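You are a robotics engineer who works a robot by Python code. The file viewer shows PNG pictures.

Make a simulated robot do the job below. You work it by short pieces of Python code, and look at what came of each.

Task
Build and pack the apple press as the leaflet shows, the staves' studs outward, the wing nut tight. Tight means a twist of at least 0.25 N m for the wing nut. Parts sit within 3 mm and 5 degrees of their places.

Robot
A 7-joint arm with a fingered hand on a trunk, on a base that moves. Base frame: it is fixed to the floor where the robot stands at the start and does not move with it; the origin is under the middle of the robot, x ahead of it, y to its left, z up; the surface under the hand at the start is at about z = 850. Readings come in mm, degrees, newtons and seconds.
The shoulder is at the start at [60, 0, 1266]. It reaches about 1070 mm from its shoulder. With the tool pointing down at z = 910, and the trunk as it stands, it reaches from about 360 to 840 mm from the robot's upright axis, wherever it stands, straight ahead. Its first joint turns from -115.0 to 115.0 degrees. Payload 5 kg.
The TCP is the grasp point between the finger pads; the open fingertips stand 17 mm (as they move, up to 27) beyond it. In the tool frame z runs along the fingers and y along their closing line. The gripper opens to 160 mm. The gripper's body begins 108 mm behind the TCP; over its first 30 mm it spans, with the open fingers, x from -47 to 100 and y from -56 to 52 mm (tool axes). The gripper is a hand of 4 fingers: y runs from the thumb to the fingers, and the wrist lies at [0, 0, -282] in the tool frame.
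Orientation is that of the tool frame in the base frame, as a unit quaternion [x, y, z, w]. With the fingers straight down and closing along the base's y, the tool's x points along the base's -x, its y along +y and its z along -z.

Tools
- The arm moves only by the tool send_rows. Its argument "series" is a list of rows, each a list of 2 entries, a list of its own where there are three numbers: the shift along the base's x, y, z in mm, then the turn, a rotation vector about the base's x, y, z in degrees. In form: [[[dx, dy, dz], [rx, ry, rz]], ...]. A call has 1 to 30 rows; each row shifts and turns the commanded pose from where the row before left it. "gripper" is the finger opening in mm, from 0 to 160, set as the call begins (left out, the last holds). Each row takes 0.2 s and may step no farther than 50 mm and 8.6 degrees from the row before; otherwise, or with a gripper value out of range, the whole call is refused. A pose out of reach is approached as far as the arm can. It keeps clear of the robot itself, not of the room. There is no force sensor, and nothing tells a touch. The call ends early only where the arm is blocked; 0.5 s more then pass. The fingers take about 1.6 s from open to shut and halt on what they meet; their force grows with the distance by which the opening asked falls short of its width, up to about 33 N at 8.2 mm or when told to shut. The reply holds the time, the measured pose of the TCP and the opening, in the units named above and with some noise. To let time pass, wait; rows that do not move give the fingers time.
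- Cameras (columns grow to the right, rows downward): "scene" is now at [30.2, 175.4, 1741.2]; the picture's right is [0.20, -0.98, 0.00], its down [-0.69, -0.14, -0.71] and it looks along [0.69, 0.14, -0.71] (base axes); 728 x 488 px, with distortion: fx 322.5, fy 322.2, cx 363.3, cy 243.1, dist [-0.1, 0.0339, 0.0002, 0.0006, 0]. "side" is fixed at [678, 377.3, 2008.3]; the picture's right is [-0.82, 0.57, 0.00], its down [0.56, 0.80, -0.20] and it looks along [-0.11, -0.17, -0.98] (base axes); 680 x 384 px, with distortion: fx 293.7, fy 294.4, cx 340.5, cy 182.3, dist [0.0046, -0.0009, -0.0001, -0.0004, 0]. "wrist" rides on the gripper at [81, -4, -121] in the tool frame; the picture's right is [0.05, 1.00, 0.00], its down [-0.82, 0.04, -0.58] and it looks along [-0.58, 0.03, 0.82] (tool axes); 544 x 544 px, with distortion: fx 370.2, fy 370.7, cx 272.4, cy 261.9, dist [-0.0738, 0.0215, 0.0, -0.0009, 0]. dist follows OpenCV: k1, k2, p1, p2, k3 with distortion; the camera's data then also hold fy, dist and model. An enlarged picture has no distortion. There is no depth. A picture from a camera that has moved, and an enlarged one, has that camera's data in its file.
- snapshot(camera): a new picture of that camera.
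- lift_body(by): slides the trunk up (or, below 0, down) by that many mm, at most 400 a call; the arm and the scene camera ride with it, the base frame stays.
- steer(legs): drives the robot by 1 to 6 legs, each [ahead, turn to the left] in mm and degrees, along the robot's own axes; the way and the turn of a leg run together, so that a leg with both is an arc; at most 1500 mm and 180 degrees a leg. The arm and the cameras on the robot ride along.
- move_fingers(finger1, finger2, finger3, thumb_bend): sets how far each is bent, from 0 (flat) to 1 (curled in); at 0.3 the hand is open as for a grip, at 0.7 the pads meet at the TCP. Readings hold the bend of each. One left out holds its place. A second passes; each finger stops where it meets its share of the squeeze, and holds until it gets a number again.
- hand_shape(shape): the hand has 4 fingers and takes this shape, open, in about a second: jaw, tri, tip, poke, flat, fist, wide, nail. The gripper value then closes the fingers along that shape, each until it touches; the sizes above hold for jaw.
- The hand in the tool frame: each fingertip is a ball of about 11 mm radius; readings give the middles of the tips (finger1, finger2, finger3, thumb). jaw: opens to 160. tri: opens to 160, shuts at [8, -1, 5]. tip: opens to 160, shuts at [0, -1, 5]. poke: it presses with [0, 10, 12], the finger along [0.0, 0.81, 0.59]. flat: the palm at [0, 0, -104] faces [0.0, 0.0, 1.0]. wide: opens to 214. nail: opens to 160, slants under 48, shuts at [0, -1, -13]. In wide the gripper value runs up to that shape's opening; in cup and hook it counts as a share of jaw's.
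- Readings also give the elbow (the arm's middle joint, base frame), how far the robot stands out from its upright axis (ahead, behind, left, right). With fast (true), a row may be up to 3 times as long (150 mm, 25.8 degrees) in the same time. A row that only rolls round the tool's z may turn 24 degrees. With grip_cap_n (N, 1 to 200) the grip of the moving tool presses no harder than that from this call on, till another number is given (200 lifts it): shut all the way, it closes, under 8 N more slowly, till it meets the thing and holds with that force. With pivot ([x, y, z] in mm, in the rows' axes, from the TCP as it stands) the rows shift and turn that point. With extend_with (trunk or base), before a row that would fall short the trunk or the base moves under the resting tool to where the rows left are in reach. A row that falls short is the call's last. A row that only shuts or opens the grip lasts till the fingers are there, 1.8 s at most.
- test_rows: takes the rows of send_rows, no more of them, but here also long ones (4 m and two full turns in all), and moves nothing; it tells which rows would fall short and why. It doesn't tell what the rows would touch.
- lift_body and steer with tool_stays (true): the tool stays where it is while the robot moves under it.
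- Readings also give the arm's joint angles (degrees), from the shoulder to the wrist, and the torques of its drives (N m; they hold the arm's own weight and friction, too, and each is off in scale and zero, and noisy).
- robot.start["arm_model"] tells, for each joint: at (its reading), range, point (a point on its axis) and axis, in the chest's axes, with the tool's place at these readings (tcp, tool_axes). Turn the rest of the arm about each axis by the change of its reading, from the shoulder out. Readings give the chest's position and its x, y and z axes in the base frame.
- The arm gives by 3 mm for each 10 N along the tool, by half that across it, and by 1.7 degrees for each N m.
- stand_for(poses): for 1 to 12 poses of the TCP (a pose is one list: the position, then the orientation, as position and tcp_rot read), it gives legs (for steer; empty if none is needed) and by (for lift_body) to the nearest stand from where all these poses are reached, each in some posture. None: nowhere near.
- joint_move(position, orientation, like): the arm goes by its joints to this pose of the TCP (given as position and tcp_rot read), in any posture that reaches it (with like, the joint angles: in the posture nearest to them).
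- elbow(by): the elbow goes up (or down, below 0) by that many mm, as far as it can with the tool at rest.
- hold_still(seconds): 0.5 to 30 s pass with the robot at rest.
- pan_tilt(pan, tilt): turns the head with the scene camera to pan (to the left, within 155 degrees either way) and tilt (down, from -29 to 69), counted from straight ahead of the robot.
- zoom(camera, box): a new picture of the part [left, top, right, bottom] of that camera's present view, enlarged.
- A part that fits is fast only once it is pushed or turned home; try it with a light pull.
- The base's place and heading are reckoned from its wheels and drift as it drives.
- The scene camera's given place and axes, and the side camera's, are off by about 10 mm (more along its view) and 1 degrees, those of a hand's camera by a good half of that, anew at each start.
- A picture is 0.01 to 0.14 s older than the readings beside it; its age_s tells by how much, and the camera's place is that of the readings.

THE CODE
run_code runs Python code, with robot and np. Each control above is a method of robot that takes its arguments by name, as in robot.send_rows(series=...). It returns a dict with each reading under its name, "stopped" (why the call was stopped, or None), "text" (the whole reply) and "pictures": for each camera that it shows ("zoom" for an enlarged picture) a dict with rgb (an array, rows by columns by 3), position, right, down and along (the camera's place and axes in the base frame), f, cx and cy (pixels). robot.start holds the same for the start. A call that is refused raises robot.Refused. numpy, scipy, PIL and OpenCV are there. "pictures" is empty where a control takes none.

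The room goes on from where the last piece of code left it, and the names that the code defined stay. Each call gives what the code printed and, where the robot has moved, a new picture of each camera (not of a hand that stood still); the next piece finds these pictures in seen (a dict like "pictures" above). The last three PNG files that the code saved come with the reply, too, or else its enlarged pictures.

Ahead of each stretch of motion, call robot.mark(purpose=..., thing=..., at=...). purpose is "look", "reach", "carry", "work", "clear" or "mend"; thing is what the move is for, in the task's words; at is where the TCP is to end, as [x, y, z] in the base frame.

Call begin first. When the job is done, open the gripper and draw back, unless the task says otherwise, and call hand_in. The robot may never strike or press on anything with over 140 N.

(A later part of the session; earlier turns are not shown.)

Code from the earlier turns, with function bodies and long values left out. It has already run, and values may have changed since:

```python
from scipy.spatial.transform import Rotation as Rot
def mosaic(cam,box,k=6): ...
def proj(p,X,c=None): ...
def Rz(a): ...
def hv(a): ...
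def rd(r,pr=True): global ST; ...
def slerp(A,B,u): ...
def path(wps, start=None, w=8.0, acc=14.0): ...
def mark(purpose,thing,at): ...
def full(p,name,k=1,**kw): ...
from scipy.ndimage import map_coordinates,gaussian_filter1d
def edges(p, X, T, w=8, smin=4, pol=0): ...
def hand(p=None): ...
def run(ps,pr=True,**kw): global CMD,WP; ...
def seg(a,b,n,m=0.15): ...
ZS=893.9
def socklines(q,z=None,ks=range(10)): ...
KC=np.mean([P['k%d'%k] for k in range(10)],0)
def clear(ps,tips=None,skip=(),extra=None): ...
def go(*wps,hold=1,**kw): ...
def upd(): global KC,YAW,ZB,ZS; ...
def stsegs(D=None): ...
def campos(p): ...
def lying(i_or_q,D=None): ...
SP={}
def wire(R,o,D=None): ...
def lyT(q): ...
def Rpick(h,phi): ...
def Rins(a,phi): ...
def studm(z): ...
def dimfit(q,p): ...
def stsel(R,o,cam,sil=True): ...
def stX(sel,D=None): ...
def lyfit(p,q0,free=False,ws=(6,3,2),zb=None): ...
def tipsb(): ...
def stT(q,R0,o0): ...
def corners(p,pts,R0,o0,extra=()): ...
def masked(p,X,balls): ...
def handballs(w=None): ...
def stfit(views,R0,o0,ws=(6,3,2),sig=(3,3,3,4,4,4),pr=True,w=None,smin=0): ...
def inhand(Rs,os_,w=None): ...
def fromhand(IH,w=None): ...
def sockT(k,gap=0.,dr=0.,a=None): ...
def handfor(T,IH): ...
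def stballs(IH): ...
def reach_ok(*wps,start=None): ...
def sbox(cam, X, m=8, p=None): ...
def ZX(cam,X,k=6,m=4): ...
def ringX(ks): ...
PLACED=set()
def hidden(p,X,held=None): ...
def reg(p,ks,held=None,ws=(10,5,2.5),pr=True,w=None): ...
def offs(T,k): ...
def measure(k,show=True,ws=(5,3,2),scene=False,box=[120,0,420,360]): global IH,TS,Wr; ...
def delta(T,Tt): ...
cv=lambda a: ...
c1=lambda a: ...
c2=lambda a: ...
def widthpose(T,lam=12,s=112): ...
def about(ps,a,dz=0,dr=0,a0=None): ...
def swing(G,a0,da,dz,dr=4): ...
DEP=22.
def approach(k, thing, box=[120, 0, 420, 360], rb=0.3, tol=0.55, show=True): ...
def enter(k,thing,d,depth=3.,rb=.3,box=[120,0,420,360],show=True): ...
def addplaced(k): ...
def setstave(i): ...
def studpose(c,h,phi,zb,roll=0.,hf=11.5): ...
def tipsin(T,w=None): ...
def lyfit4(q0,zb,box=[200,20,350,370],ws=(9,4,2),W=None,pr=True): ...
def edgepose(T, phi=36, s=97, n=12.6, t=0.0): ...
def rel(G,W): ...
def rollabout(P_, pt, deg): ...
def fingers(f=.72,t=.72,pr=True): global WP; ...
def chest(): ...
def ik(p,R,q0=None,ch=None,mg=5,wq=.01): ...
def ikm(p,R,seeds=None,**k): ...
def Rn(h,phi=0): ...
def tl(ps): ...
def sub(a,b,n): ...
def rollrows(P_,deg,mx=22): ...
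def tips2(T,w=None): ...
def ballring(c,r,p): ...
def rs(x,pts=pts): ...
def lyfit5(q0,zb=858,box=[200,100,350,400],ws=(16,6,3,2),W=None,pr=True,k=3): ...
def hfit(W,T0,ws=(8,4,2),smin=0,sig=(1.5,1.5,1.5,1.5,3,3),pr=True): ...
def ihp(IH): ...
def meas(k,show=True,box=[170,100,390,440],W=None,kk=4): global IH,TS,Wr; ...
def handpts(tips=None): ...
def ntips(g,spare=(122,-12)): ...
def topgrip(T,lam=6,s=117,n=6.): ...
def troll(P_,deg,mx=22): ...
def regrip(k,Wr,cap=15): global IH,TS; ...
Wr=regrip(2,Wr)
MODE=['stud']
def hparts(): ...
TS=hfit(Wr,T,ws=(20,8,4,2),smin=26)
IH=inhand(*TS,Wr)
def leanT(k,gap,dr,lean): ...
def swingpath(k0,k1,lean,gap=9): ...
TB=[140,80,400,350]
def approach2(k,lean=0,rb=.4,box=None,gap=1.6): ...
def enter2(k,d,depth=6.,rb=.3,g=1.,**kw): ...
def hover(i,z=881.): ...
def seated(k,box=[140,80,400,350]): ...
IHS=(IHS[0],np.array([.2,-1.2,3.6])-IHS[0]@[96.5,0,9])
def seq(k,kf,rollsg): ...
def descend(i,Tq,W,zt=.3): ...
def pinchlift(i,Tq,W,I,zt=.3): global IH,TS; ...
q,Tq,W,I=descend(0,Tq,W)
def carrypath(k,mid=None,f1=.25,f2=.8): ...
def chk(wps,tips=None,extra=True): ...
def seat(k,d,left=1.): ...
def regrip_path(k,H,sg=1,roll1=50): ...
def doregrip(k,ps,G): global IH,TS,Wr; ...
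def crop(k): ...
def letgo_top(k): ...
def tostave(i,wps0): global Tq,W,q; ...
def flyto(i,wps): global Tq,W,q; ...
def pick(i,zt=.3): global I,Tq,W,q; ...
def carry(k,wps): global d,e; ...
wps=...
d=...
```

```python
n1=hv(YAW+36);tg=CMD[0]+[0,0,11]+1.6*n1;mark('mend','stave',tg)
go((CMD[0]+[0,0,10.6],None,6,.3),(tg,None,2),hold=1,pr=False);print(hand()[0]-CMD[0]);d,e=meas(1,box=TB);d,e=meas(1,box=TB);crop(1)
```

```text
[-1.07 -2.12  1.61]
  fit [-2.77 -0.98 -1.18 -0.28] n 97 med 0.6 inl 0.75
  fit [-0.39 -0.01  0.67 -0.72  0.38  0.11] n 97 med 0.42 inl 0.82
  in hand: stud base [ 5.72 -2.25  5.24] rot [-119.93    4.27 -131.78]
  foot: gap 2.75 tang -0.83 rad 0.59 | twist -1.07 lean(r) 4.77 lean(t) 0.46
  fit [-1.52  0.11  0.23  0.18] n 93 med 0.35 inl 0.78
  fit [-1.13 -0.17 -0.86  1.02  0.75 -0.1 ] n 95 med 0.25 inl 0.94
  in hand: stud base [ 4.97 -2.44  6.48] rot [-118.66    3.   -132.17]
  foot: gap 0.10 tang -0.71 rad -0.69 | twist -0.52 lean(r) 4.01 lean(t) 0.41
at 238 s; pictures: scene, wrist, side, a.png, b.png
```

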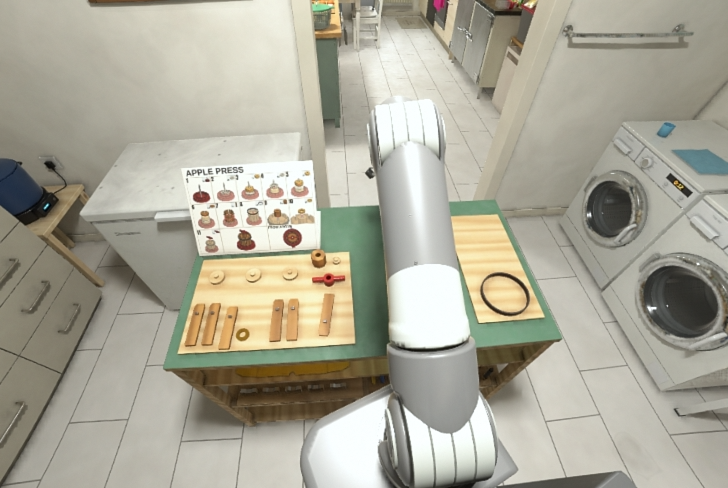

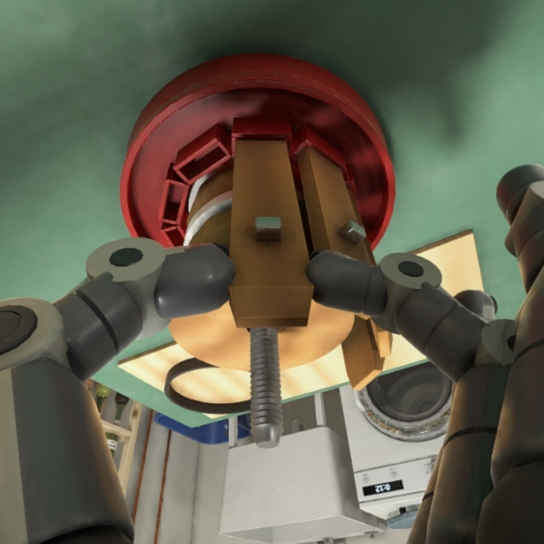

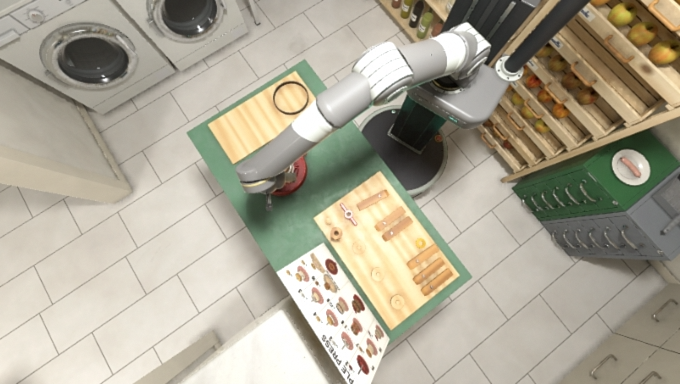

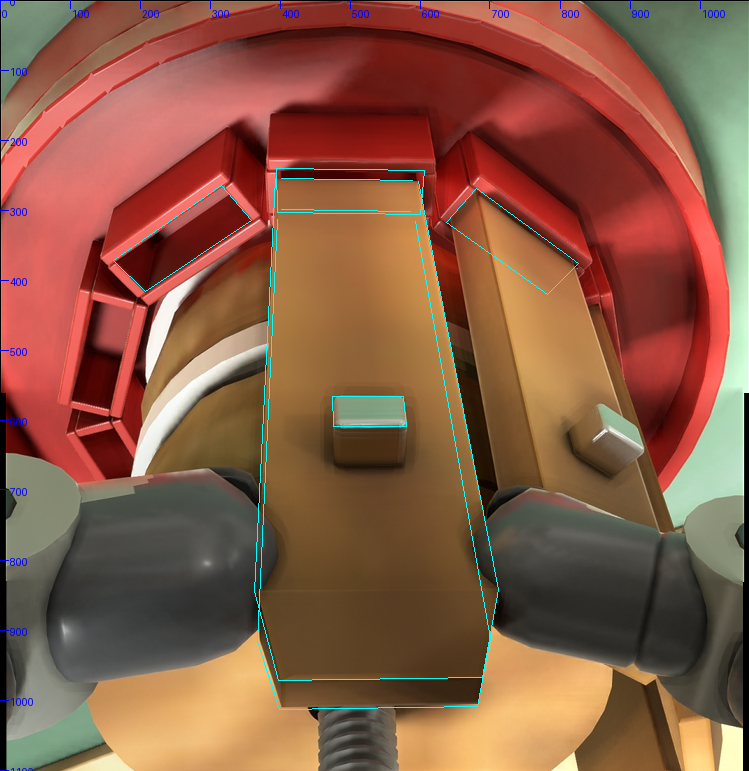

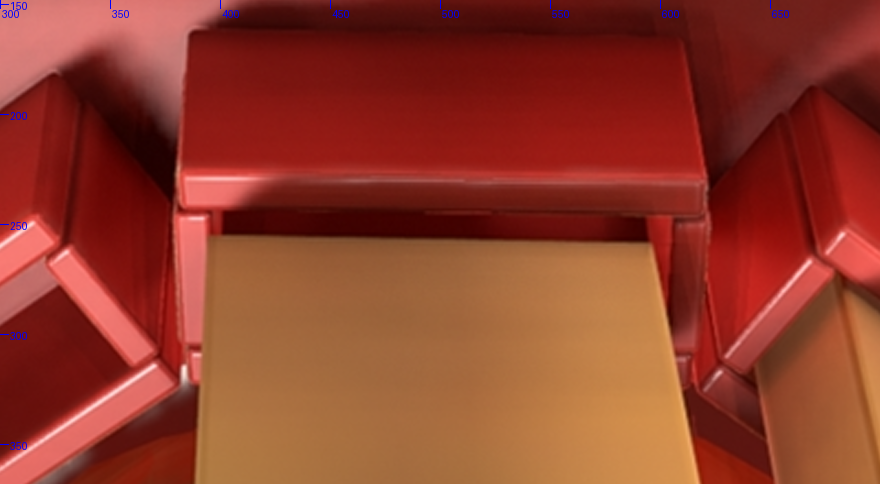

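```python
lat=sockT(1)[0]@[0,.7,.7];z0=hand()[0][2]-CMD[0][2];mark('mend','stave',CMD[0]+lat-[0,0,4])
go((CMD[0]+lat,None,1.5),(CMD[0]+lat-[0,0,4.],None,2),hold=1,pr=False);print(hand()[0]-CMD[0],ST['joint torques']);d,e=meas(1,box=TB);crop(1)
```

```text
[1.22 0.09 2.37] [-0.99, -32.65, -2.38, -11.7, -0.01, -0.25, 0.12]
  fit [ 0.26 -0.38 -1.21  0.1 ] n 90 med 0.43 inl 0.8
  fit [-0.47  0.04 -0.33  1.22 -0.37 -0.25] n 85 med 0.33 inl 0.88
  in hand: stud base [ 4.69 -2.36  6.96] rot [-118.63    1.32 -131.36]
  foot: gap -2.06 tang -0.36 rad 1.58 | twist 0.72 lean(r) 4.40 lean(t) 0.14
at 238 s; pictures: scene, wrist, side, a.png, b.png
```

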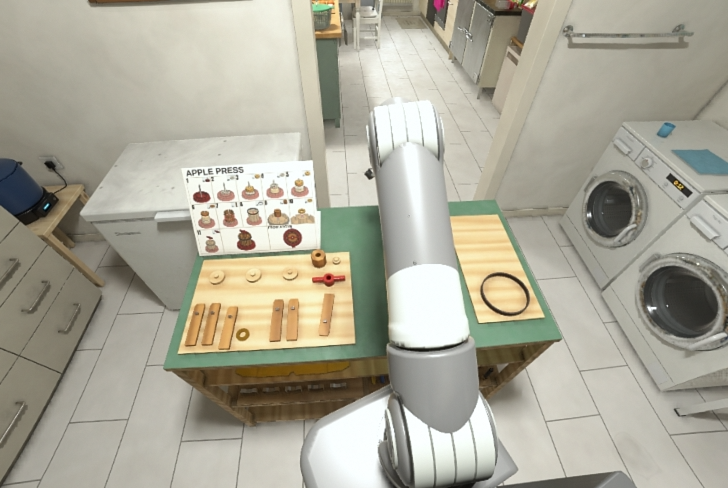

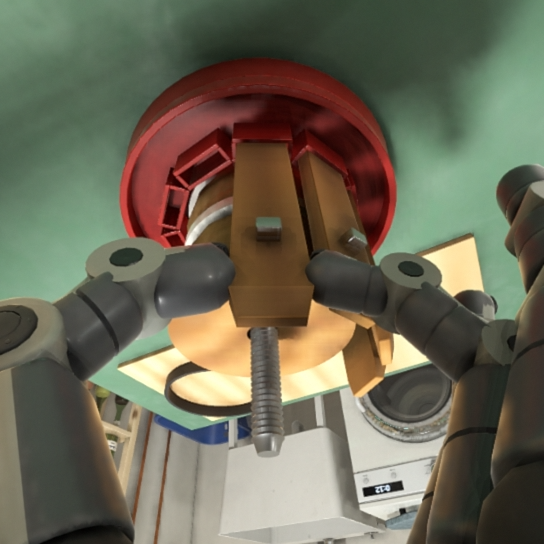

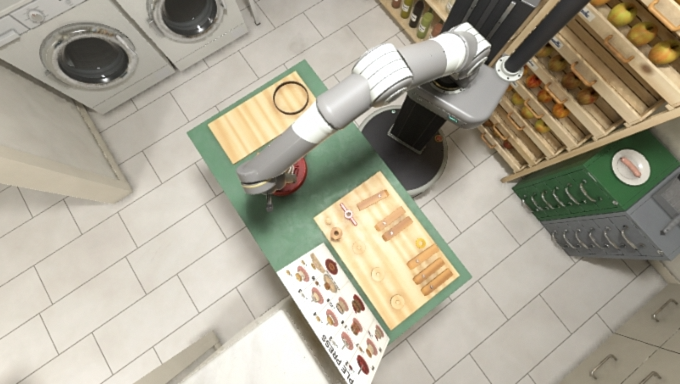

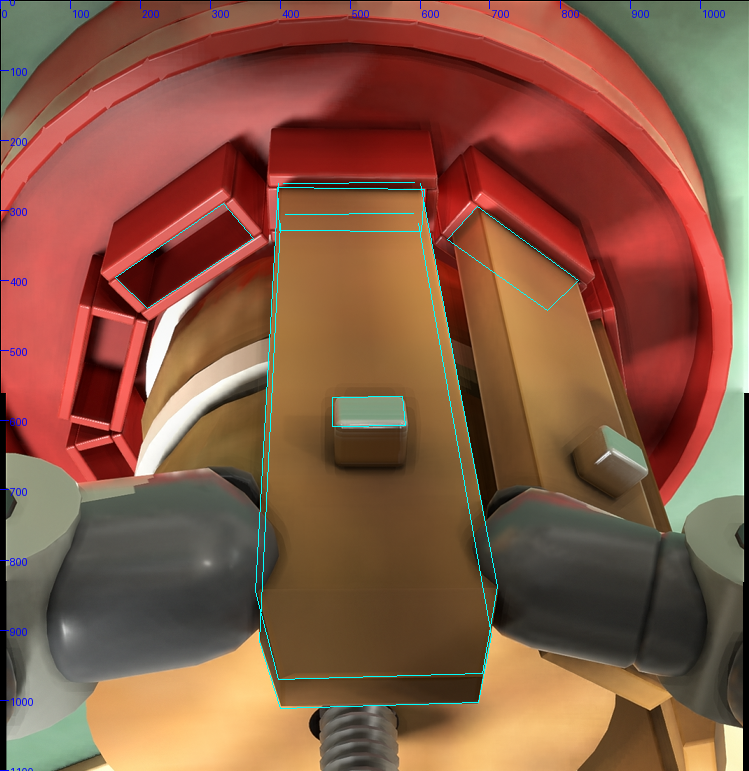

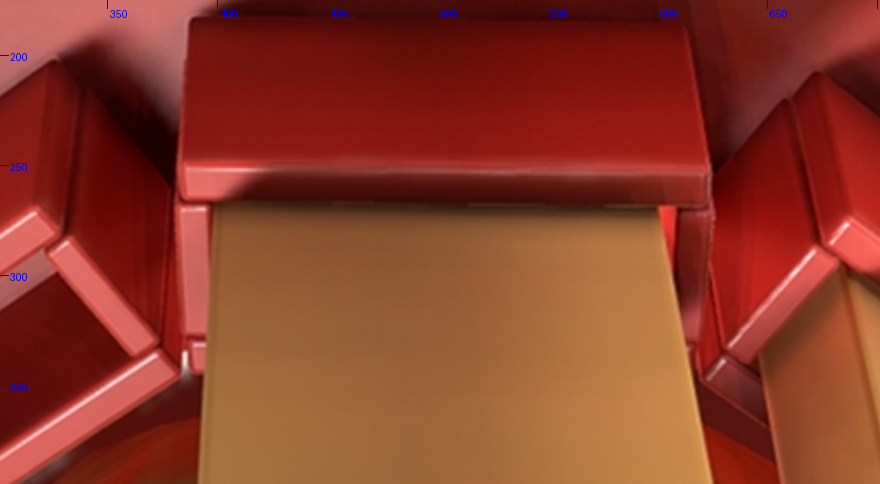

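```python
tg=CMD[0]+sockT(1)[0]@[-7.5,.2,-.8];mark('work','stave',tg);go((tg,None,4),hold=1,pr=False);er=hand()[0]-CMD[0];print(er);d,e=meas(1,box=TB)
if d[0]<-7 and er[2]<4: letgo_top(1)
```

```text
[-0.22 -0.08  1.34]
  fit [-1.61  0.35 -0.68 -0.31] n 97 med 0.53 inl 0.73
  fit [-0.17  0.11  0.13 -1.3   0.34  0.21] n 73 med 0.2 inl 0.93
  in hand: stud base [ 4.85 -2.34  7.14] rot [-118.75    3.06 -132.19]
  foot: gap -11.38 tang -0.43 rad 1.01 | twist -0.06 lean(r) 4.01 lean(t) 0.43
  fit [-0.68 -0.09 -0.9  -0.31] n 104 med 0.45 inl 0.83
  fit [-0.15  0.06  0.94 -0.12  1.79  0.51] n 69 med 0.15 inl 0.91
  foot: gap -22.34 tang -0.81 rad 3.97 | twist -0.12 lean(r) -1.79 lean(t) 0.51
at 242 s; pictures: scene, wrist, side, a.png
```

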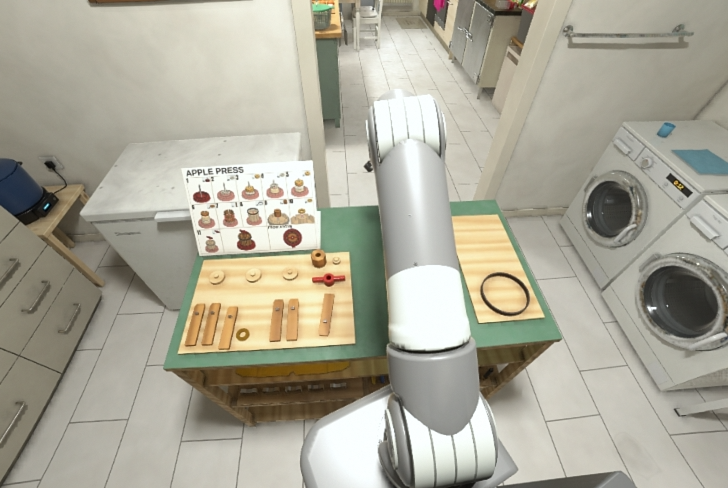

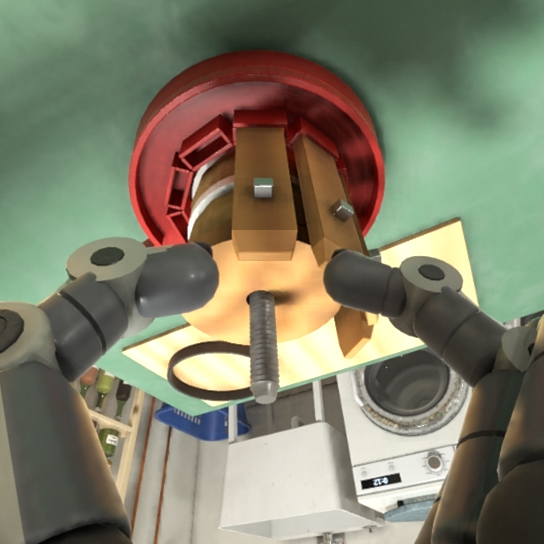

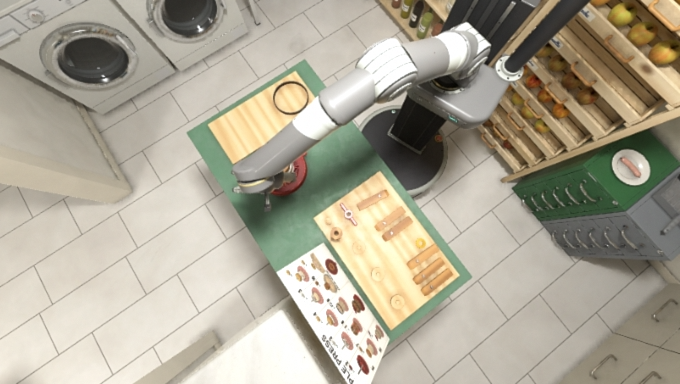

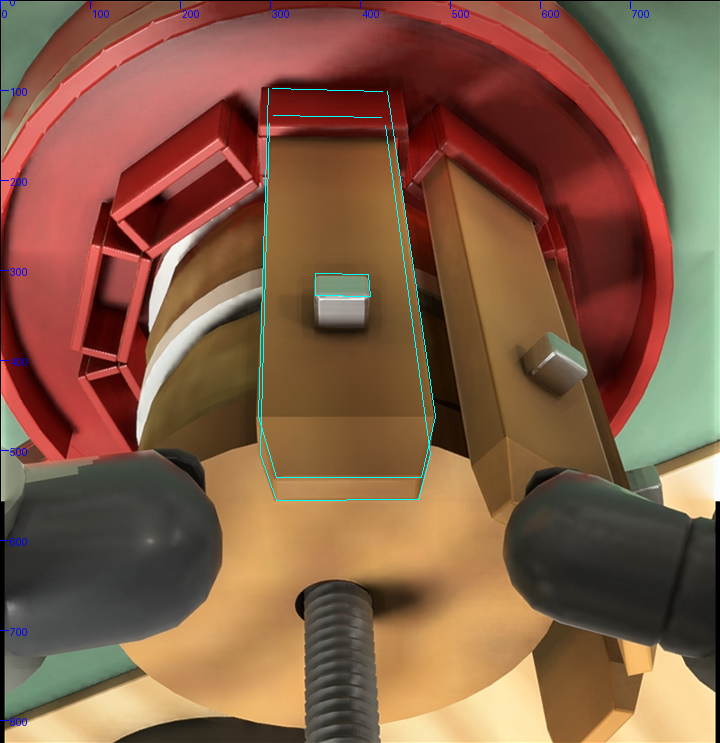

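```python
Rg=Rn(SP[1][2])
wps=tostave(1,[(np.array([715,90,1066.]),slerp(CMD[1],Rg,.12),30,25),(np.array([600,200,1030.]),slerp(CMD[1],Rg,.6),45,40)])
ps=path(wps);E=handfor(sockT(2,15,10),IHS);S=(ps[-1][0]+[0,0,60],ps[-1][1]);print(tl(ps[1::2]+[S]+sub(S,E,8)+[handfor(sockT(2,-DEP),IHS)])[:200])
```

```text
clear 18 {'sd1': (14.3, 17, [0.0, 21.0, -11.0]), 'sd3': (15.7, 17, [-30.0, 122.0, -12.0]), 'st4': (15.8, 17, [30.0, 122.0, -12.0]), 'st1': (16.1, 17, [0.0, 21.0, -11.0]), 'sd4': (16.1, 17, [-30.0, 122.0, -12.0]), 'st3': (17.2, 17, [-30.0, 122.0, -12.0]), 'table': (23.1, 17, [0.0, 21.0, -11.0])}
every row is in reach
fingertips at the last pose, as now bent (base frame): [[573.0, 66.0, 999.0], [665.0, 76.0, 969.0], [572.0, 71.0, 939.0], [726.0, 83.0, 970.0]]
at 242 s; pictures: scene, wrist, side
```

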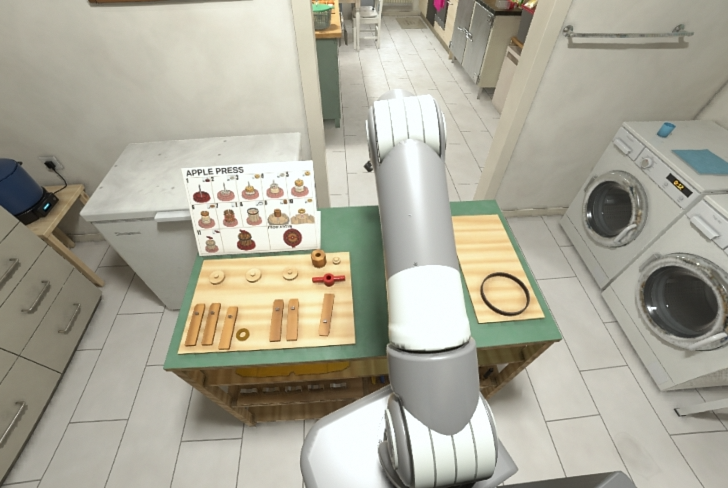

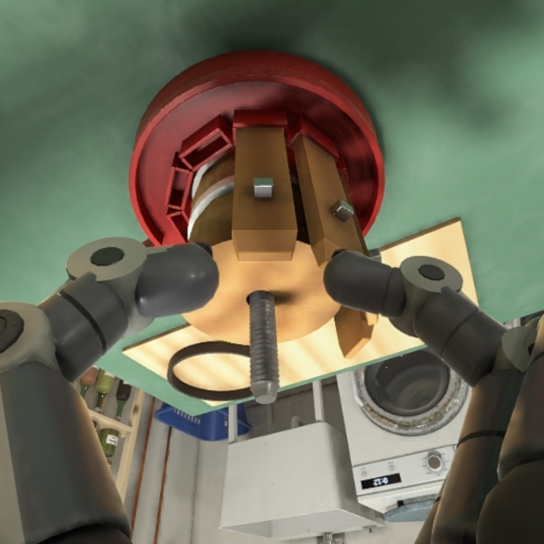

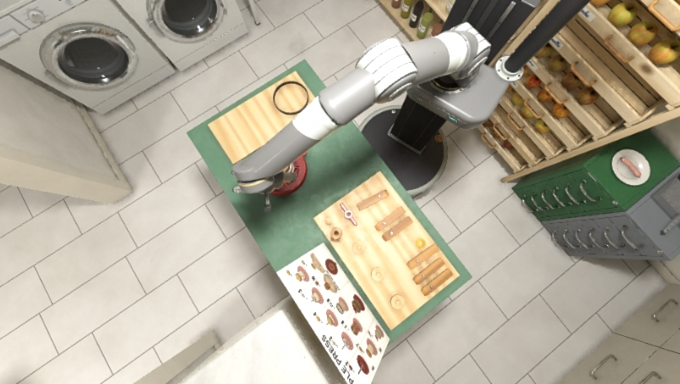

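```python
flyto(1,wps)
if abs(q[0]-SP[1][0])<4 and abs(q[1]-SP[1][1])<4 and pick(1,1.1):
    wps=carrypath(2,mid=[600,215,1030],f1=.2,f2=.68);print(chk(wps))
```

```text
t 246.2 stop None pos [442.7, 313.6, 881.6] rot [0.063, 0.998, 0.0, 0.0] gap 14.3 nail 
 tips [[30.3, 123.4, -14.9], [0.2, 17.0, -12.4], [-30.2, 124.8, -15.2], [-0.6, -19.6, -13.6]] bend [0.02, 0.72, 0.02, 0.57] 
 q [6.5, 40.4, 11.9, 127.5, -35.1, 17.2, -33.3] tau [-0.69, -22.36, 1.36, -5.0, 0.27, -0.26, 0.08] trunk [23.8, 114.1, 1266.1]
 rows 21 hand [442.32 311.92 881.12] err [ 0.57 -2.95  0.12] [ 0.08  0.2  -0.07]
  fit [442.45 312.16 172.3  857.59] n 67 med 0.07 inl 1.0
  tips (s,t,n): finger [ 96.22 -16.74  35.94] thumb [95.87 19.86 37.1 ]
  fit [442.17 313.07 172.29 858.48] n 65 med 0.1 inl 0.98
  in hand: stud base [-0.9  -1.57  1.12] rot [ 0.01  0.14 -0.05]
[-1.1, -22.89, 1.05, -4.58, 0.21, -0.27, 0.07]
gap 0.6 [0.0, 11.8, -11.2] [-0.1, -15.2, -13.5]
  fit [ 0.79  0.47 -0.08  0.14  2.37  0.09] n 83 med 0.14 inl 0.9
  in hand: stud base [ 0.87 -1.67  3.63] rot [ 0.14 -1.83  0.09]
foot z 874.0
clear 19 {'sockets': (7.0, 18, [-91.0, 9.0, 11.0]), 'stack': (7.4, 18, [-91.0, -2.0, 11.0]), 'pl1': (9.9, 18, [-1.0, -12.0, 8.0]), 'sd3': (11.7, 0, [-30.0, 95.0, 4.0]), 'tray': (14.5, 18, [-91.0, 9.0, 11.0]), 'st3': (19.3, 0, [-30.0, 95.0, 4.0]), 'ps1': (21.9, 18, [-37.0, -12.0, 9.0])}
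[879, 888, 901, 914, 922, 925, 927, 929, 932, 935, 938, 939, 937, 932, 927, 923, 920, 915, 907, 900]
True
at 249 s; pictures: scene, wrist, side, a.png
```

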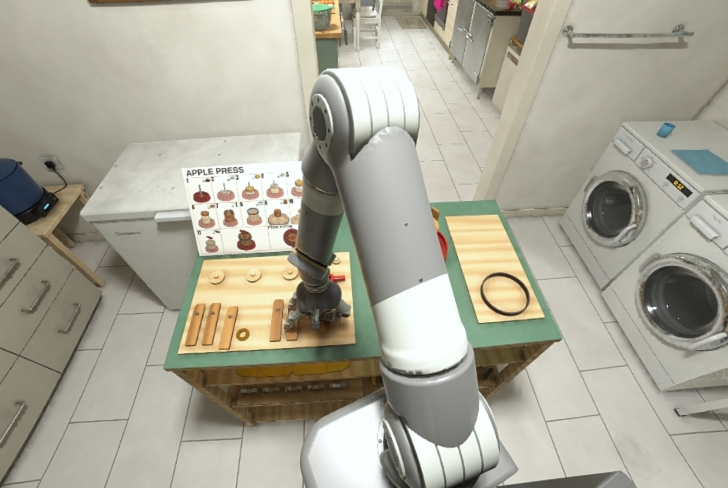

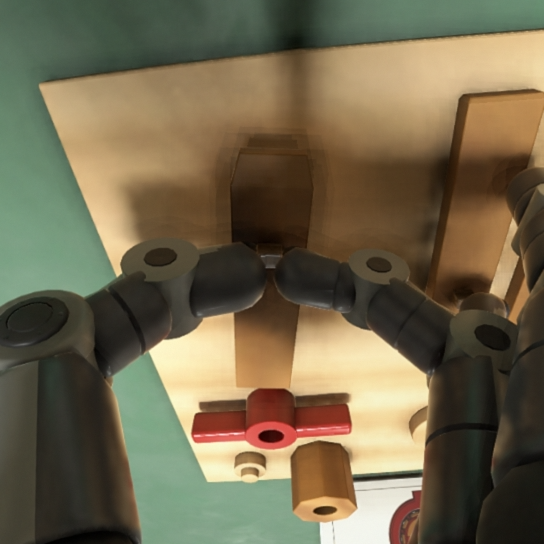

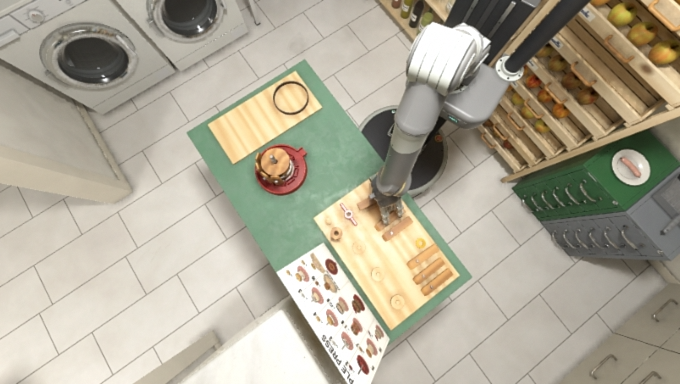

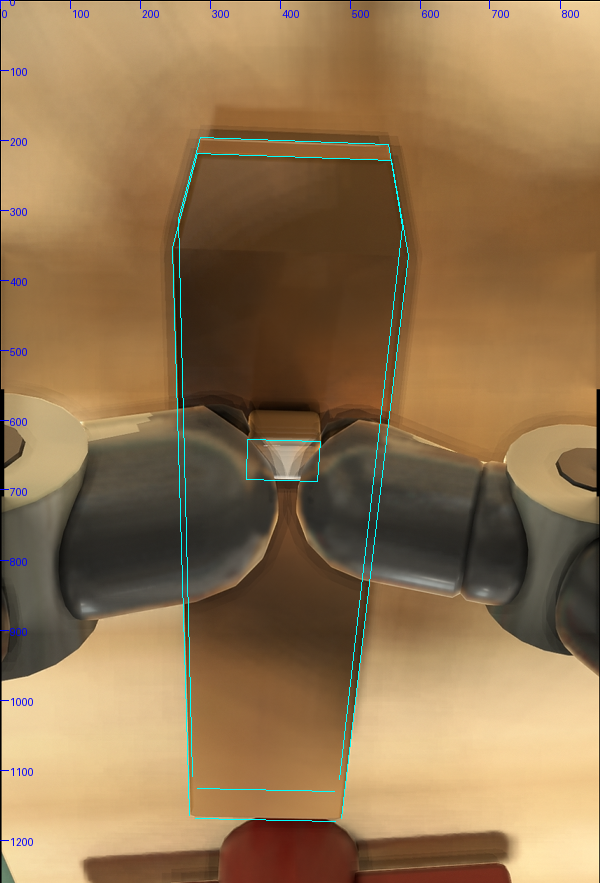

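```python
carry(2,wps)
```

```text
t 253.9 stop None pos [694.1, 69.3, 997.0] rot [0.526, -0.487, 0.513, 0.472] gap 0.6 nail 
 tips [[30.0, 96.2, 4.5], [0.0, 11.8, -11.2], [-30.1, 94.9, 4.1], [-0.1, -15.2, -13.5]] bend [0.25, 0.74, 0.26, 0.85] 
 q [-6.4, 77.2, -12.5, 71.4, -100.6, 108.9, -158.5] tau [-0.33, -32.16, -4.68, -7.34, -0.82, 0.43, -0.02] trunk [23.0, 114.4, 1263.6]
 rows 22 hand [694.22  67.74 998.  ] err [ 0.73 -1.27  1.8 ] [-0.32 -0.15  0.02]
[425.9, 303.9, 1310.4]
  fit [-0.04 -1.1   0.22 -0.11] n 106 med 0.29 inl 0.95
  fit [ 0.01  0.03  0.48 -1.24  0.06  0.16] n 74 med 0.2 inl 0.96
  in hand: stud base [ 0.86 -1.63  3.16] rot [-1.1  -1.77  0.23]
  foot: gap 9.63 tang 0.44 rad 1.29 | twist -1.11 lean(r) 0.27 lean(t) 0.03
  fit [-1.01  0.2  -0.46 -0.29] n 86 med 0.27 inl 0.93
  fit [ 0.01 -0.02  0.09  0.05  0.37  0.04] n 76 med 0.21 inl 0.93
  in hand: stud base [ 0.85 -1.62  3.07] rot [-1.05 -1.4   0.27]
  foot: gap 1.85 tang 0.66 rad 1.27 | twist -0.05 lean(r) -0.69 lean(t) 0.03
at 255 s; pictures: scene, wrist, side, a.png, b.png
```

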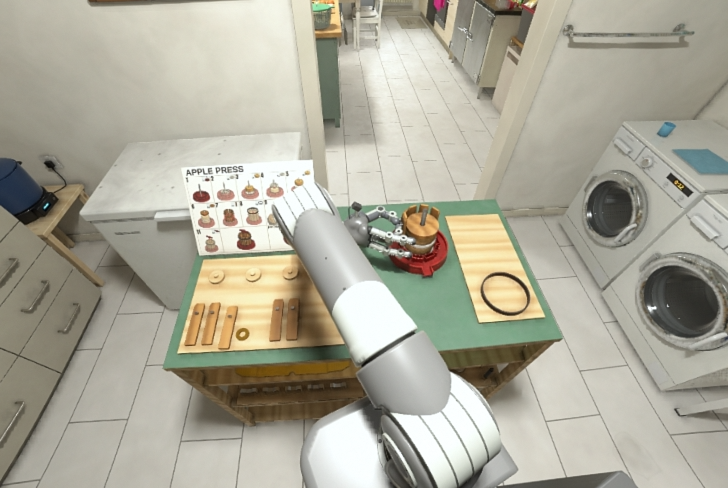

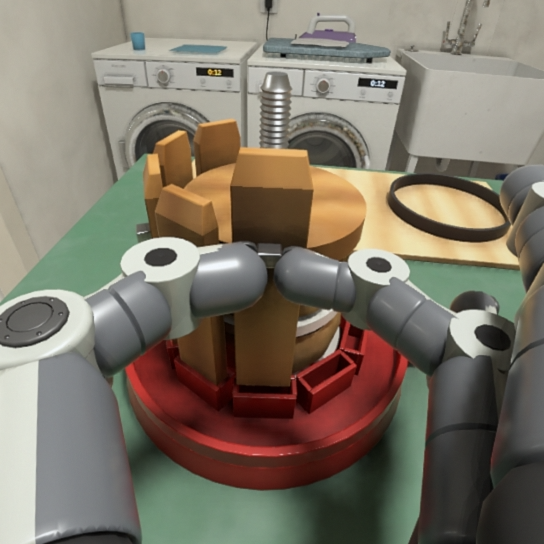

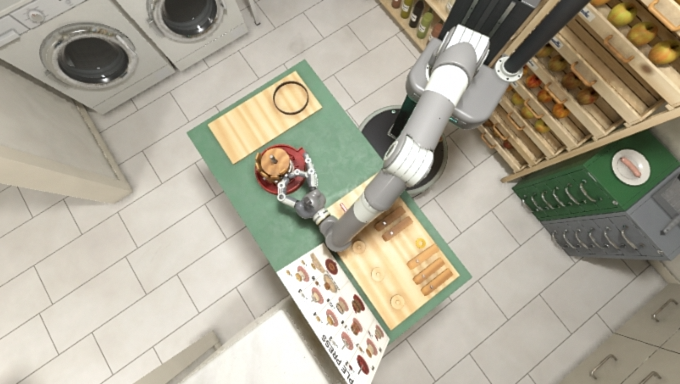

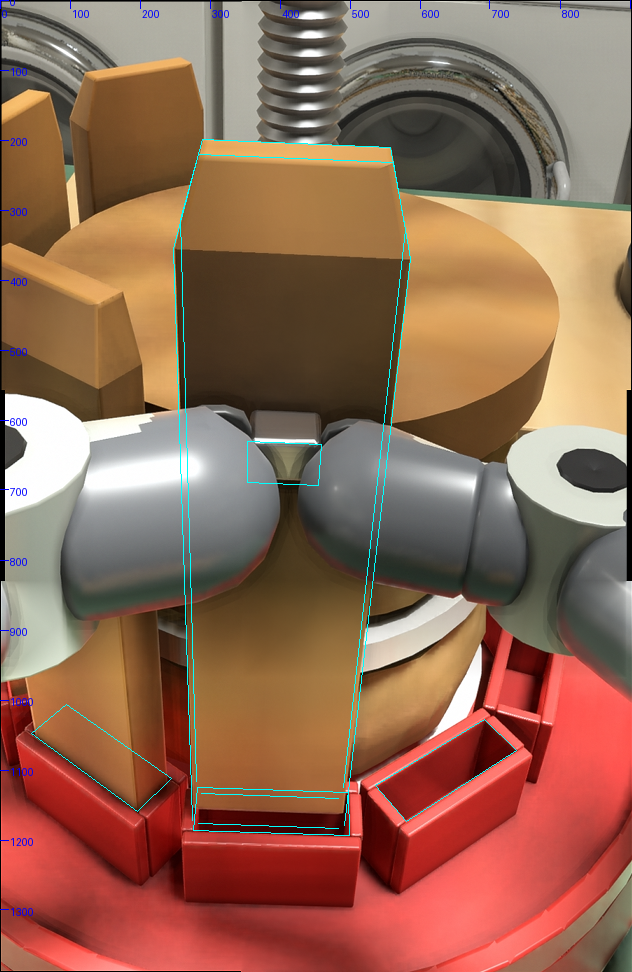

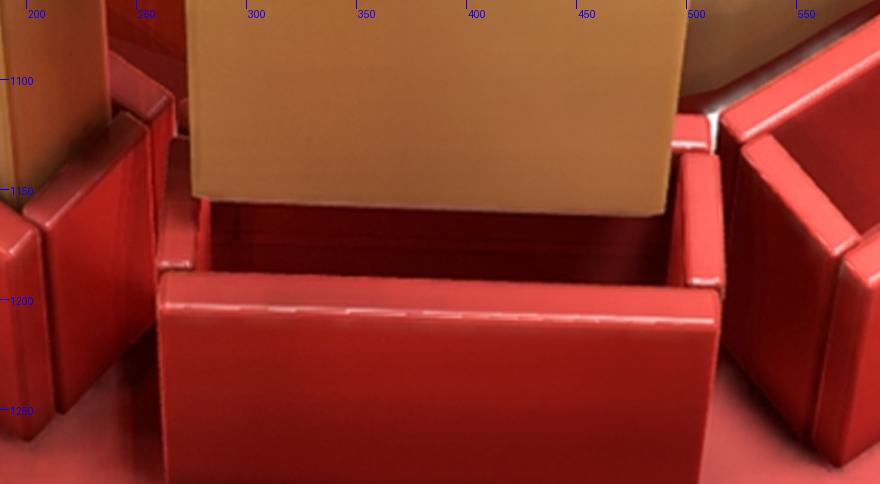

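```python
def footres(Wr,T):
    X,Tn=seg((2.3,-12,9),(2.3,12,9),12,.05);X=X@T[0].T+T[1];e_,n_,ok=edges(Wr,X,Tn@T[0].T,w=30,smin=2);r=((e_-proj(Wr,X))*n_).sum(1);return np.median(r[ok]) if ok.any() else 99
def meas(k,show=True,box=[170,100,390,440],W=None,kk=4):
    global IH,TS,Wr
    W=W or mosaic('wrist',box,kk);T0=fromhand(IH,W)
    Wr=reg(W,[(k+j)%10 for j in(-2,-1,0,1,2) if (k+j)%10 not in PLACED],T0);T0=fromhand(IH,Wr);smin=max(0,ZS+3-T0[1][2])
    TS=hfit(Wr,T0,smin=smin)
    if smin<2:
        fr=footres(Wr,TS)
        if abs(fr)>2.5: TS=hfit(Wr,T0,ws=(30,14,6,3,2),sig=(3,3,3,3,6,6));fr=footres(Wr,TS)
        print('  foot edge residual px',round(fr,1))
    IH=inhand(*TS,Wr);ihp(IH);r=offs(TS,k)
    if show: full(Wr,'a.png',.7,lines=wire(*TS)+socklines(np.r_[KC[:2],YAW],ZS,[(k+j)%10 for j in(-1,0,1)]))
    return r
d,e=meas(2)
```

```text
fit [-1.01  0.2  -0.45 -0.3 ] n 85 med 0.27 inl 0.92
  fit [ 0.01 -0.    0.01  0.02 -0.   -0.  ] n 77 med 0.22 inl 0.94
  fit [ 0.52 -0.17  1.42 -0.18  0.65  0.07] n 71 med 0.08 inl 0.96
  foot edge residual px 0.1
  in hand: stud base [ 1.3  -1.47  1.63] rot [-1.24 -0.75  0.33]
  foot: gap 2.32 tang 0.34 rad 3.78 | twist -0.23 lean(r) -1.34 lean(t) 0.11
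at 255 s; pictures: a.png
```

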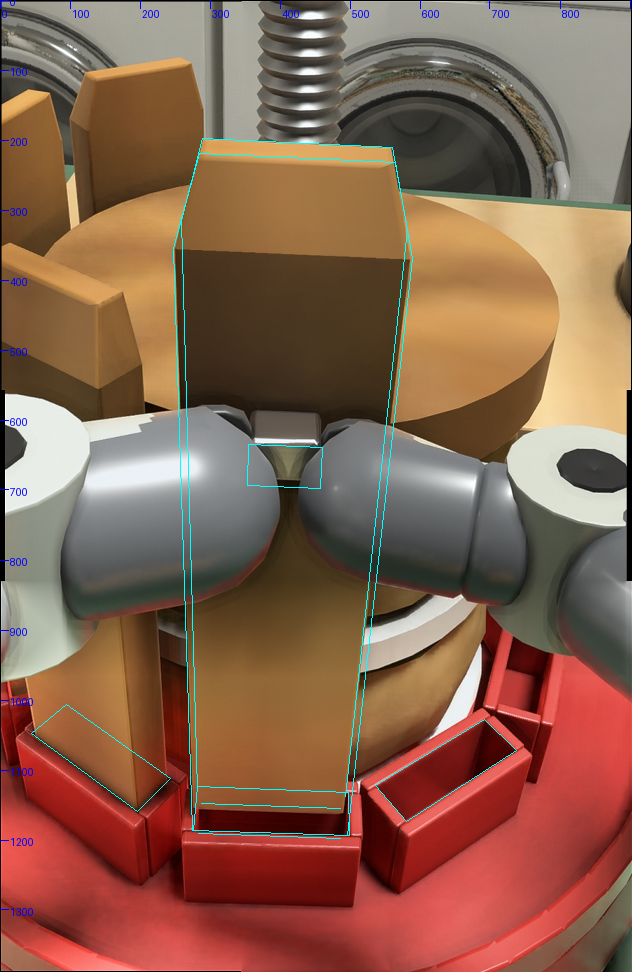

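```python
def footcol(Wr,T):
    # where the wood ends, in mm along the stave's face (2.3 if the pose is right)
    s=np.arange(22,-16,-.1);o=[]
    for t in(-8,-4,0,4,8):
        u=proj(Wr,T[1]+np.c_[s,np.full_like(s,t),np.full_like(s,9)]@T[0].T);im=Wr['rgb'].astype(np.float32)
        R_,G_,B_=[map_coordinates(im[...,c],u.T[::-1],order=1,mode='nearest') for c in range(3)];g=(G_-B_)/(R_+8);g0=np.median(g[:30]);j=np.argmax(g<.45*g0);o.append(s[j])
    return float(np.median(o))
def pitched(T,a,c=(96.5,0,12)):
    R=T[0]@Rot.from_rotvec([0,np.radians(a),0]).as_matrix();return R,T[1]+T[0]@c-R@c
def meas(k,show=True,box=[170,100,390,440],W=None,kk=4):
    global IH,TS,Wr
    W=W or mosaic('wrist',box,kk);T0=fromhand(IH,W);ks=[(k+j)%10 for j in(-2,-1,0,1,2) if (k+j)%10 not in PLACED];c=(96.5,0,12) if MODE[0]=='stud' else (117,0,6)
    Wr=reg(W,ks,T0);T0=fromhand(IH,Wr);smin=max(0,ZS+3-T0[1][2])
    if smin<2.9:
        f0=footcol(Wr,T0)
        if abs(f0-2.3)>.6:
            for _ in range(3): f=footcol(Wr,T0);f1=footcol(Wr,pitched(T0,.5,c));T0=pitched(T0,np.clip((2.3-f)*.5/(f1-f if abs(f1-f)>.2 else 1e9),-5,5),c)
            Wr=reg(W,ks,T0,pr=False)
    TS=hfit(Wr,T0,smin=smin,ws=(6,3,2))
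    if smin<2.9: print('  wood ends at s = %.1f (first %.1f)'%(footcol(Wr,TS),f0))
    IH=inhand(*TS,Wr);ihp(IH);r=offs(TS,k)
    if show: full(Wr,'a.png',.7,lines=wire(*TS)+socklines(np.r_[KC[:2],YAW],ZS,[(k+j)%10 for j in(-1,0,1)]))
    return r
IH=(np.diag([1,-1,-1.])@Rot.from_rotvec(np.radians([-1,-2,.2])).as_matrix(),None);IH=(IH[0],np.array([.86,-1.6,3.4])-IH[0]@[96.5,0,9])
d,e=meas(2);d,e=meas(2)
```

```text
fit [-0.97  0.29 -0.38 -0.26] n 93 med 0.3 inl 0.94
  fit [-0.14  0.09 -0.41 -0.08  0.27 -0.07] n 84 med 0.11 inl 0.94
  wood ends at s = 2.5 (first 4.7)
  in hand: stud base [ 0.76 -1.67  3.82] rot [-1.07 -2.69  0.13]
  foot: gap 1.78 tang 0.96 rad -1.74 | twist -0.11 lean(r) 0.60 lean(t) -0.11
  fit [-0.99  0.27 -0.4  -0.27] n 92 med 0.35 inl 0.92
  fit [ 0.01  0.    0.01 -0.01 -0.    0.  ] n 83 med 0.11 inl 0.98
  wood ends at s = 2.5 (first 2.5)
  in hand: stud base [ 0.77 -1.67  3.82] rot [-1.07 -2.7   0.13]
  foot: gap 1.79 tang 0.96 rad -1.73 | twist -0.10 lean(r) 0.60 lean(t) -0.11
at 255 s; pictures: a.png
```

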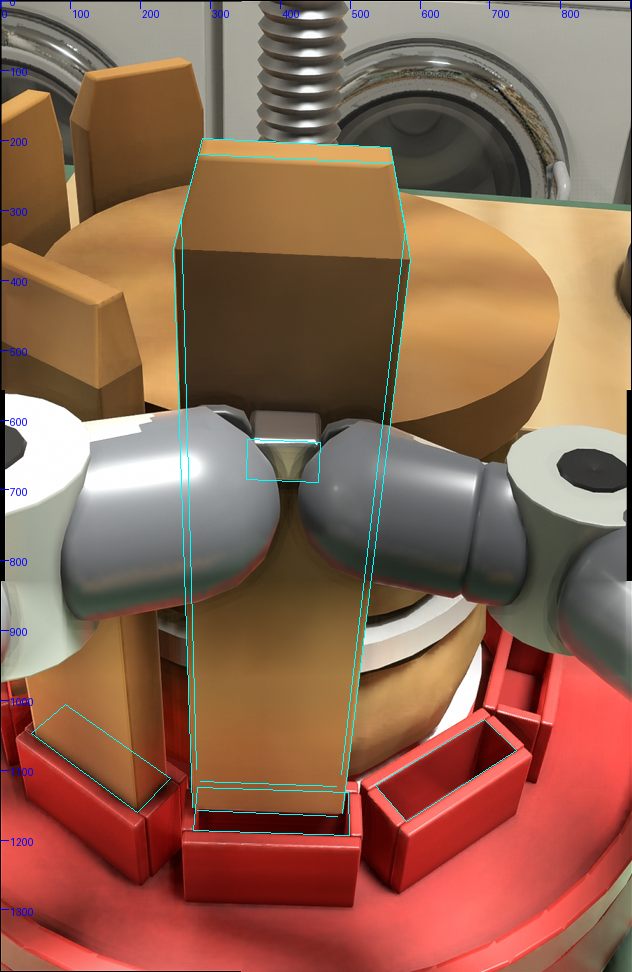

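```python
def nudge(k,d,rb=.6,**kw):
    tg=CMD[0]+sockT(k)[0]@[0,-d[1],rb-d[2]]*.9;mark('carry','stave',tg);go((tg,None,3),hold=1,pr=False);r=meas(k,**kw);crop(k);return r
d,e=nudge(2,d)
if abs(d[1])<1.1 and abs(d[2]-.6)<1.: d,e=enter2(2,d,5,.6,g=.7)
```

```text
fit [-0.3  -1.2   0.89 -0.19] n 97 med 0.34 inl 0.97
  fit [-0.01  0.01 -0.02  0.01  0.02 -0.  ] n 81 med 0.11 inl 0.98
  wood ends at s = 2.5 (first 2.5)
  in hand: stud base [ 0.76 -1.69  3.84] rot [-1.06 -2.68  0.13]
  foot: gap 2.03 tang 0.26 rad 0.10 | twist -0.07 lean(r) 0.60 lean(t) -0.16
 gap reading 0.5 err [ 0.32 -0.82  1.1 ]
  fit [ 0.76 -0.15 -0.65  0.09] n 83 med 0.32 inl 0.92
  fit [-0.01 -0.18 -0.08  1.89 -0.01 -0.63] n 65 med 0.08 inl 0.98
  in hand: stud base [ 0.76 -1.6   3.91] rot [ 0.84 -2.7  -0.46]
  foot: gap -4.92 tang -0.48 rad 0.41 | twist 1.67 lean(r) 0.71 lean(t) -0.86
at 256 s; pictures: scene, wrist, side, b.png, a.png
```

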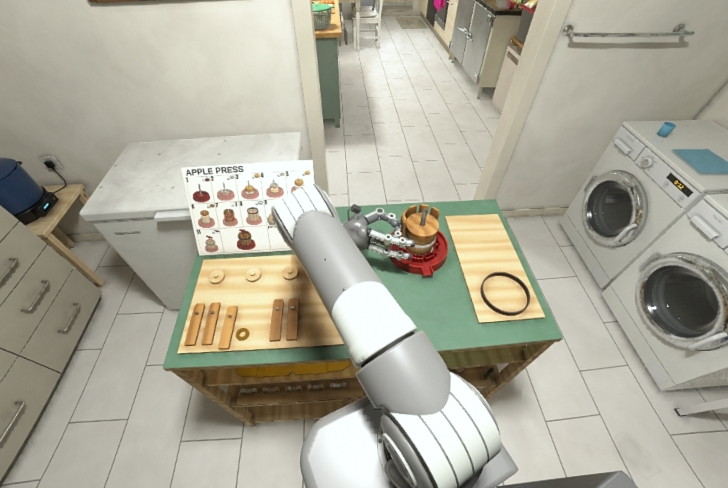

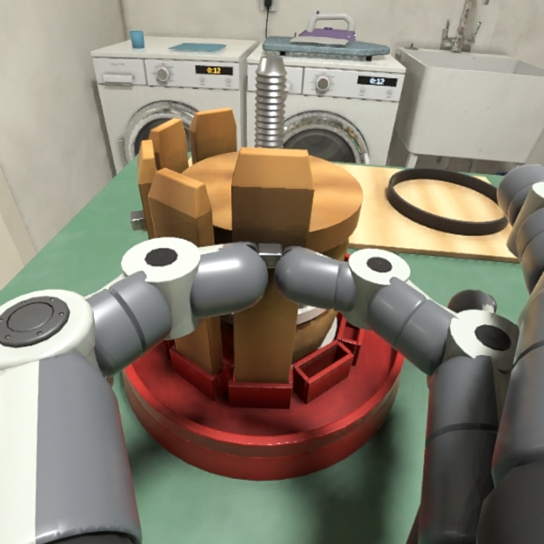

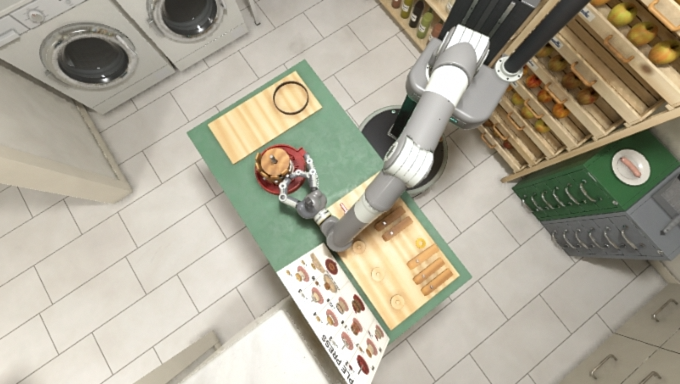

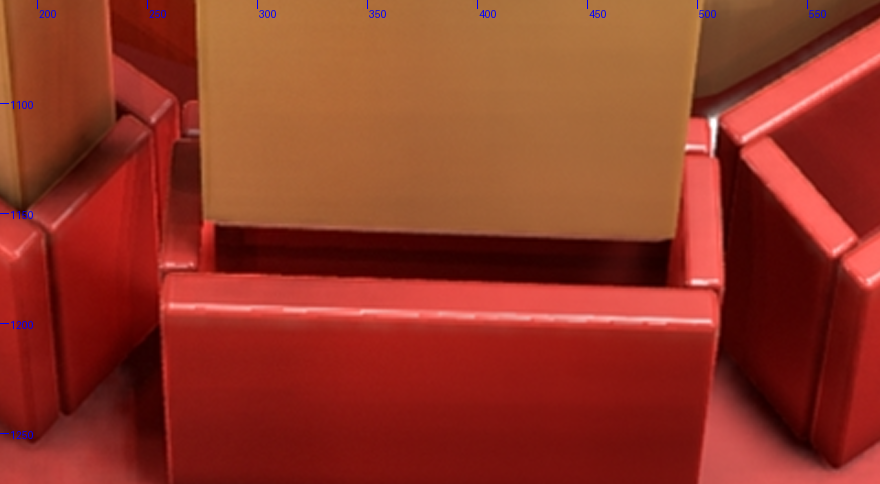

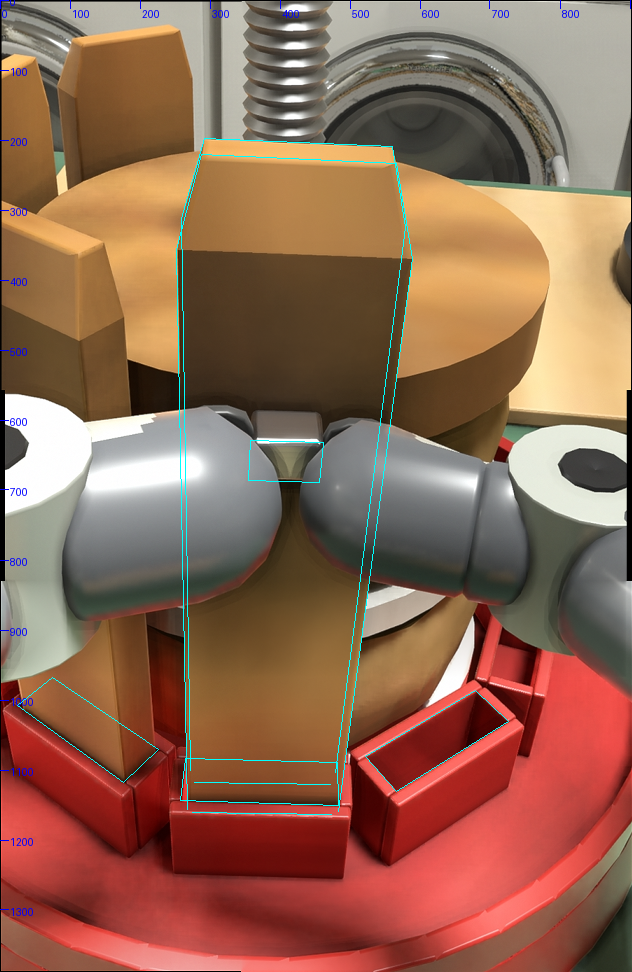

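```python
tg=CMD[0]+sockT(2)[0]@[-11,1.,0];mark('work','stave',tg);go((tg,None,6),hold=1,pr=False);d,e=meas(2,show=False);addplaced(2)
def seq2(i,k,kf,rollsg,turn):
    n=hv(YAW+72);S=(CMD[0]+25*n,CMD[1]);Hh=hover(i,930);V=(np.array([620,230,1000.]),Rn(275));ps=[S]+sub(S,V,3)
    ps+=[(V[0]+(Hh[0]-V[0])*u,Rn(275+turn*u)) for u in(.25,.5,.75,1)]+[hover(i,867),hover(i,950)]
    E=handfor(sockT(k,15,30),IHS);ps+=sub(ps[-1],E,6)+[handfor(sockT(k,-DEP),IHS)]
    if kf is None: return ps
    n=hv(YAW+36*k);G=topgrip(sockT(k,-DEP));U=G[0]+30*n+[0,0,70]
    ps+=sub(ps[-1],(U,G[1]@Rz(-rollsg*120)),3)+[(U,G[1]@Rz(-rollsg*a)) for a in(60,0)]+[G];da=((kf-k+5)%10-5)*36
    return ps+[about((G[0]+[0,0,30],G[1]),da*u) for u in(.5,1)]
for turn in(85,-275):
    for k,kf,sg in((6,7,1),(6,7,-1),(5,7,1),(5,7,-1),(3,None,0),(4,None,0)):
        try: print(turn,k,kf,sg,tl(seq2(3,k,kf,sg,turn)).split('\n')[0][:150])
        except robot.Refused as ex: print(turn,k,sg,'refused',str(ex)[:80])
```

```text
fit [-1.79 -0.4  -1.46 -0.01] n 75 med 0.25 inl 0.92
  fit [ 0.03 -0.02  0.08 -0.37 -0.12  0.48] n 62 med 0.12 inl 0.92
  in hand: stud base [ 0.8  -1.56  3.83] rot [ 0.46 -2.82  0.01]
  foot: gap -15.88 tang 0.14 rad 0.50 | twist 1.22 lean(r) 0.79 lean(t) -0.38
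85 6 7 1 would fall short: row 6, 7, 8, 9, 10, 11, 12, 13, 14, 15, 16, 17, 18 (row 6: joint 7 at its end (1 is at the shoulder); short by 18.0 mm and 7.0 degre
85 6 7 -1 would fall short: row 6, 7, 8, 9, 10, 11, 12, 13, 14, 15, 16, 17, 18, 19, 20, 21, 22, 23, 24, 25 (row 6: joint 7 at its end (1 is at the shoulder); sh
85 5 7 1 would fall short: row 6, 7, 8, 9, 10, 11, 12, 13, 14, 15, 16, 17, 18, 19 (row 6: joint 7 at its end (1 is at the shoulder); short by 18.0 mm and 7.0 d
85 5 7 -1 would fall short: row 6, 7, 8, 9, 10, 11, 12, 13, 14, 15, 16, 17, 18, 19, 20, 21, 22, 23, 24, 25 (row 6: joint 7 at its end (1 is at the shoulder); sh
85 3 None 0 would fall short: row 6, 7, 8, 9, 10, 11, 12 (row 6: joint 7 at its end (1 is at the shoulder); short by 18.0 mm and 7.0 degrees; another posture of t
85 4 None 0 would fall short: row 6, 7, 8, 9, 10, 11, 12, 14, 15, 16, 17 (row 6: joint 7 at its end (1 is at the shoulder); short by 18.0 mm and 7.0 degrees; anot
-275 6 7 1 every row is in reach
-275 6 7 -1 every row is in reach
-275 5 7 1 every row is in reach
-275 5 7 -1 every row is in reach
-275 3 None 0 would fall short: row 16, 17 (row 16: the arm would meet the robot's body; short by 47.0 mm and 13.0 degrees; another posture of the arm reaches the l
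-275 4 None 0 would fall short: row 14, 15, 16 (row 14: joint 4 at its end (1 is at the shoulder); short by 35.0 mm and 7.0 degrees; another posture of the arm reac
at 257 s; pictures: scene, wrist, side, 1072_zoom.png, 1073_zoom.png, 1074_zoom.png
```

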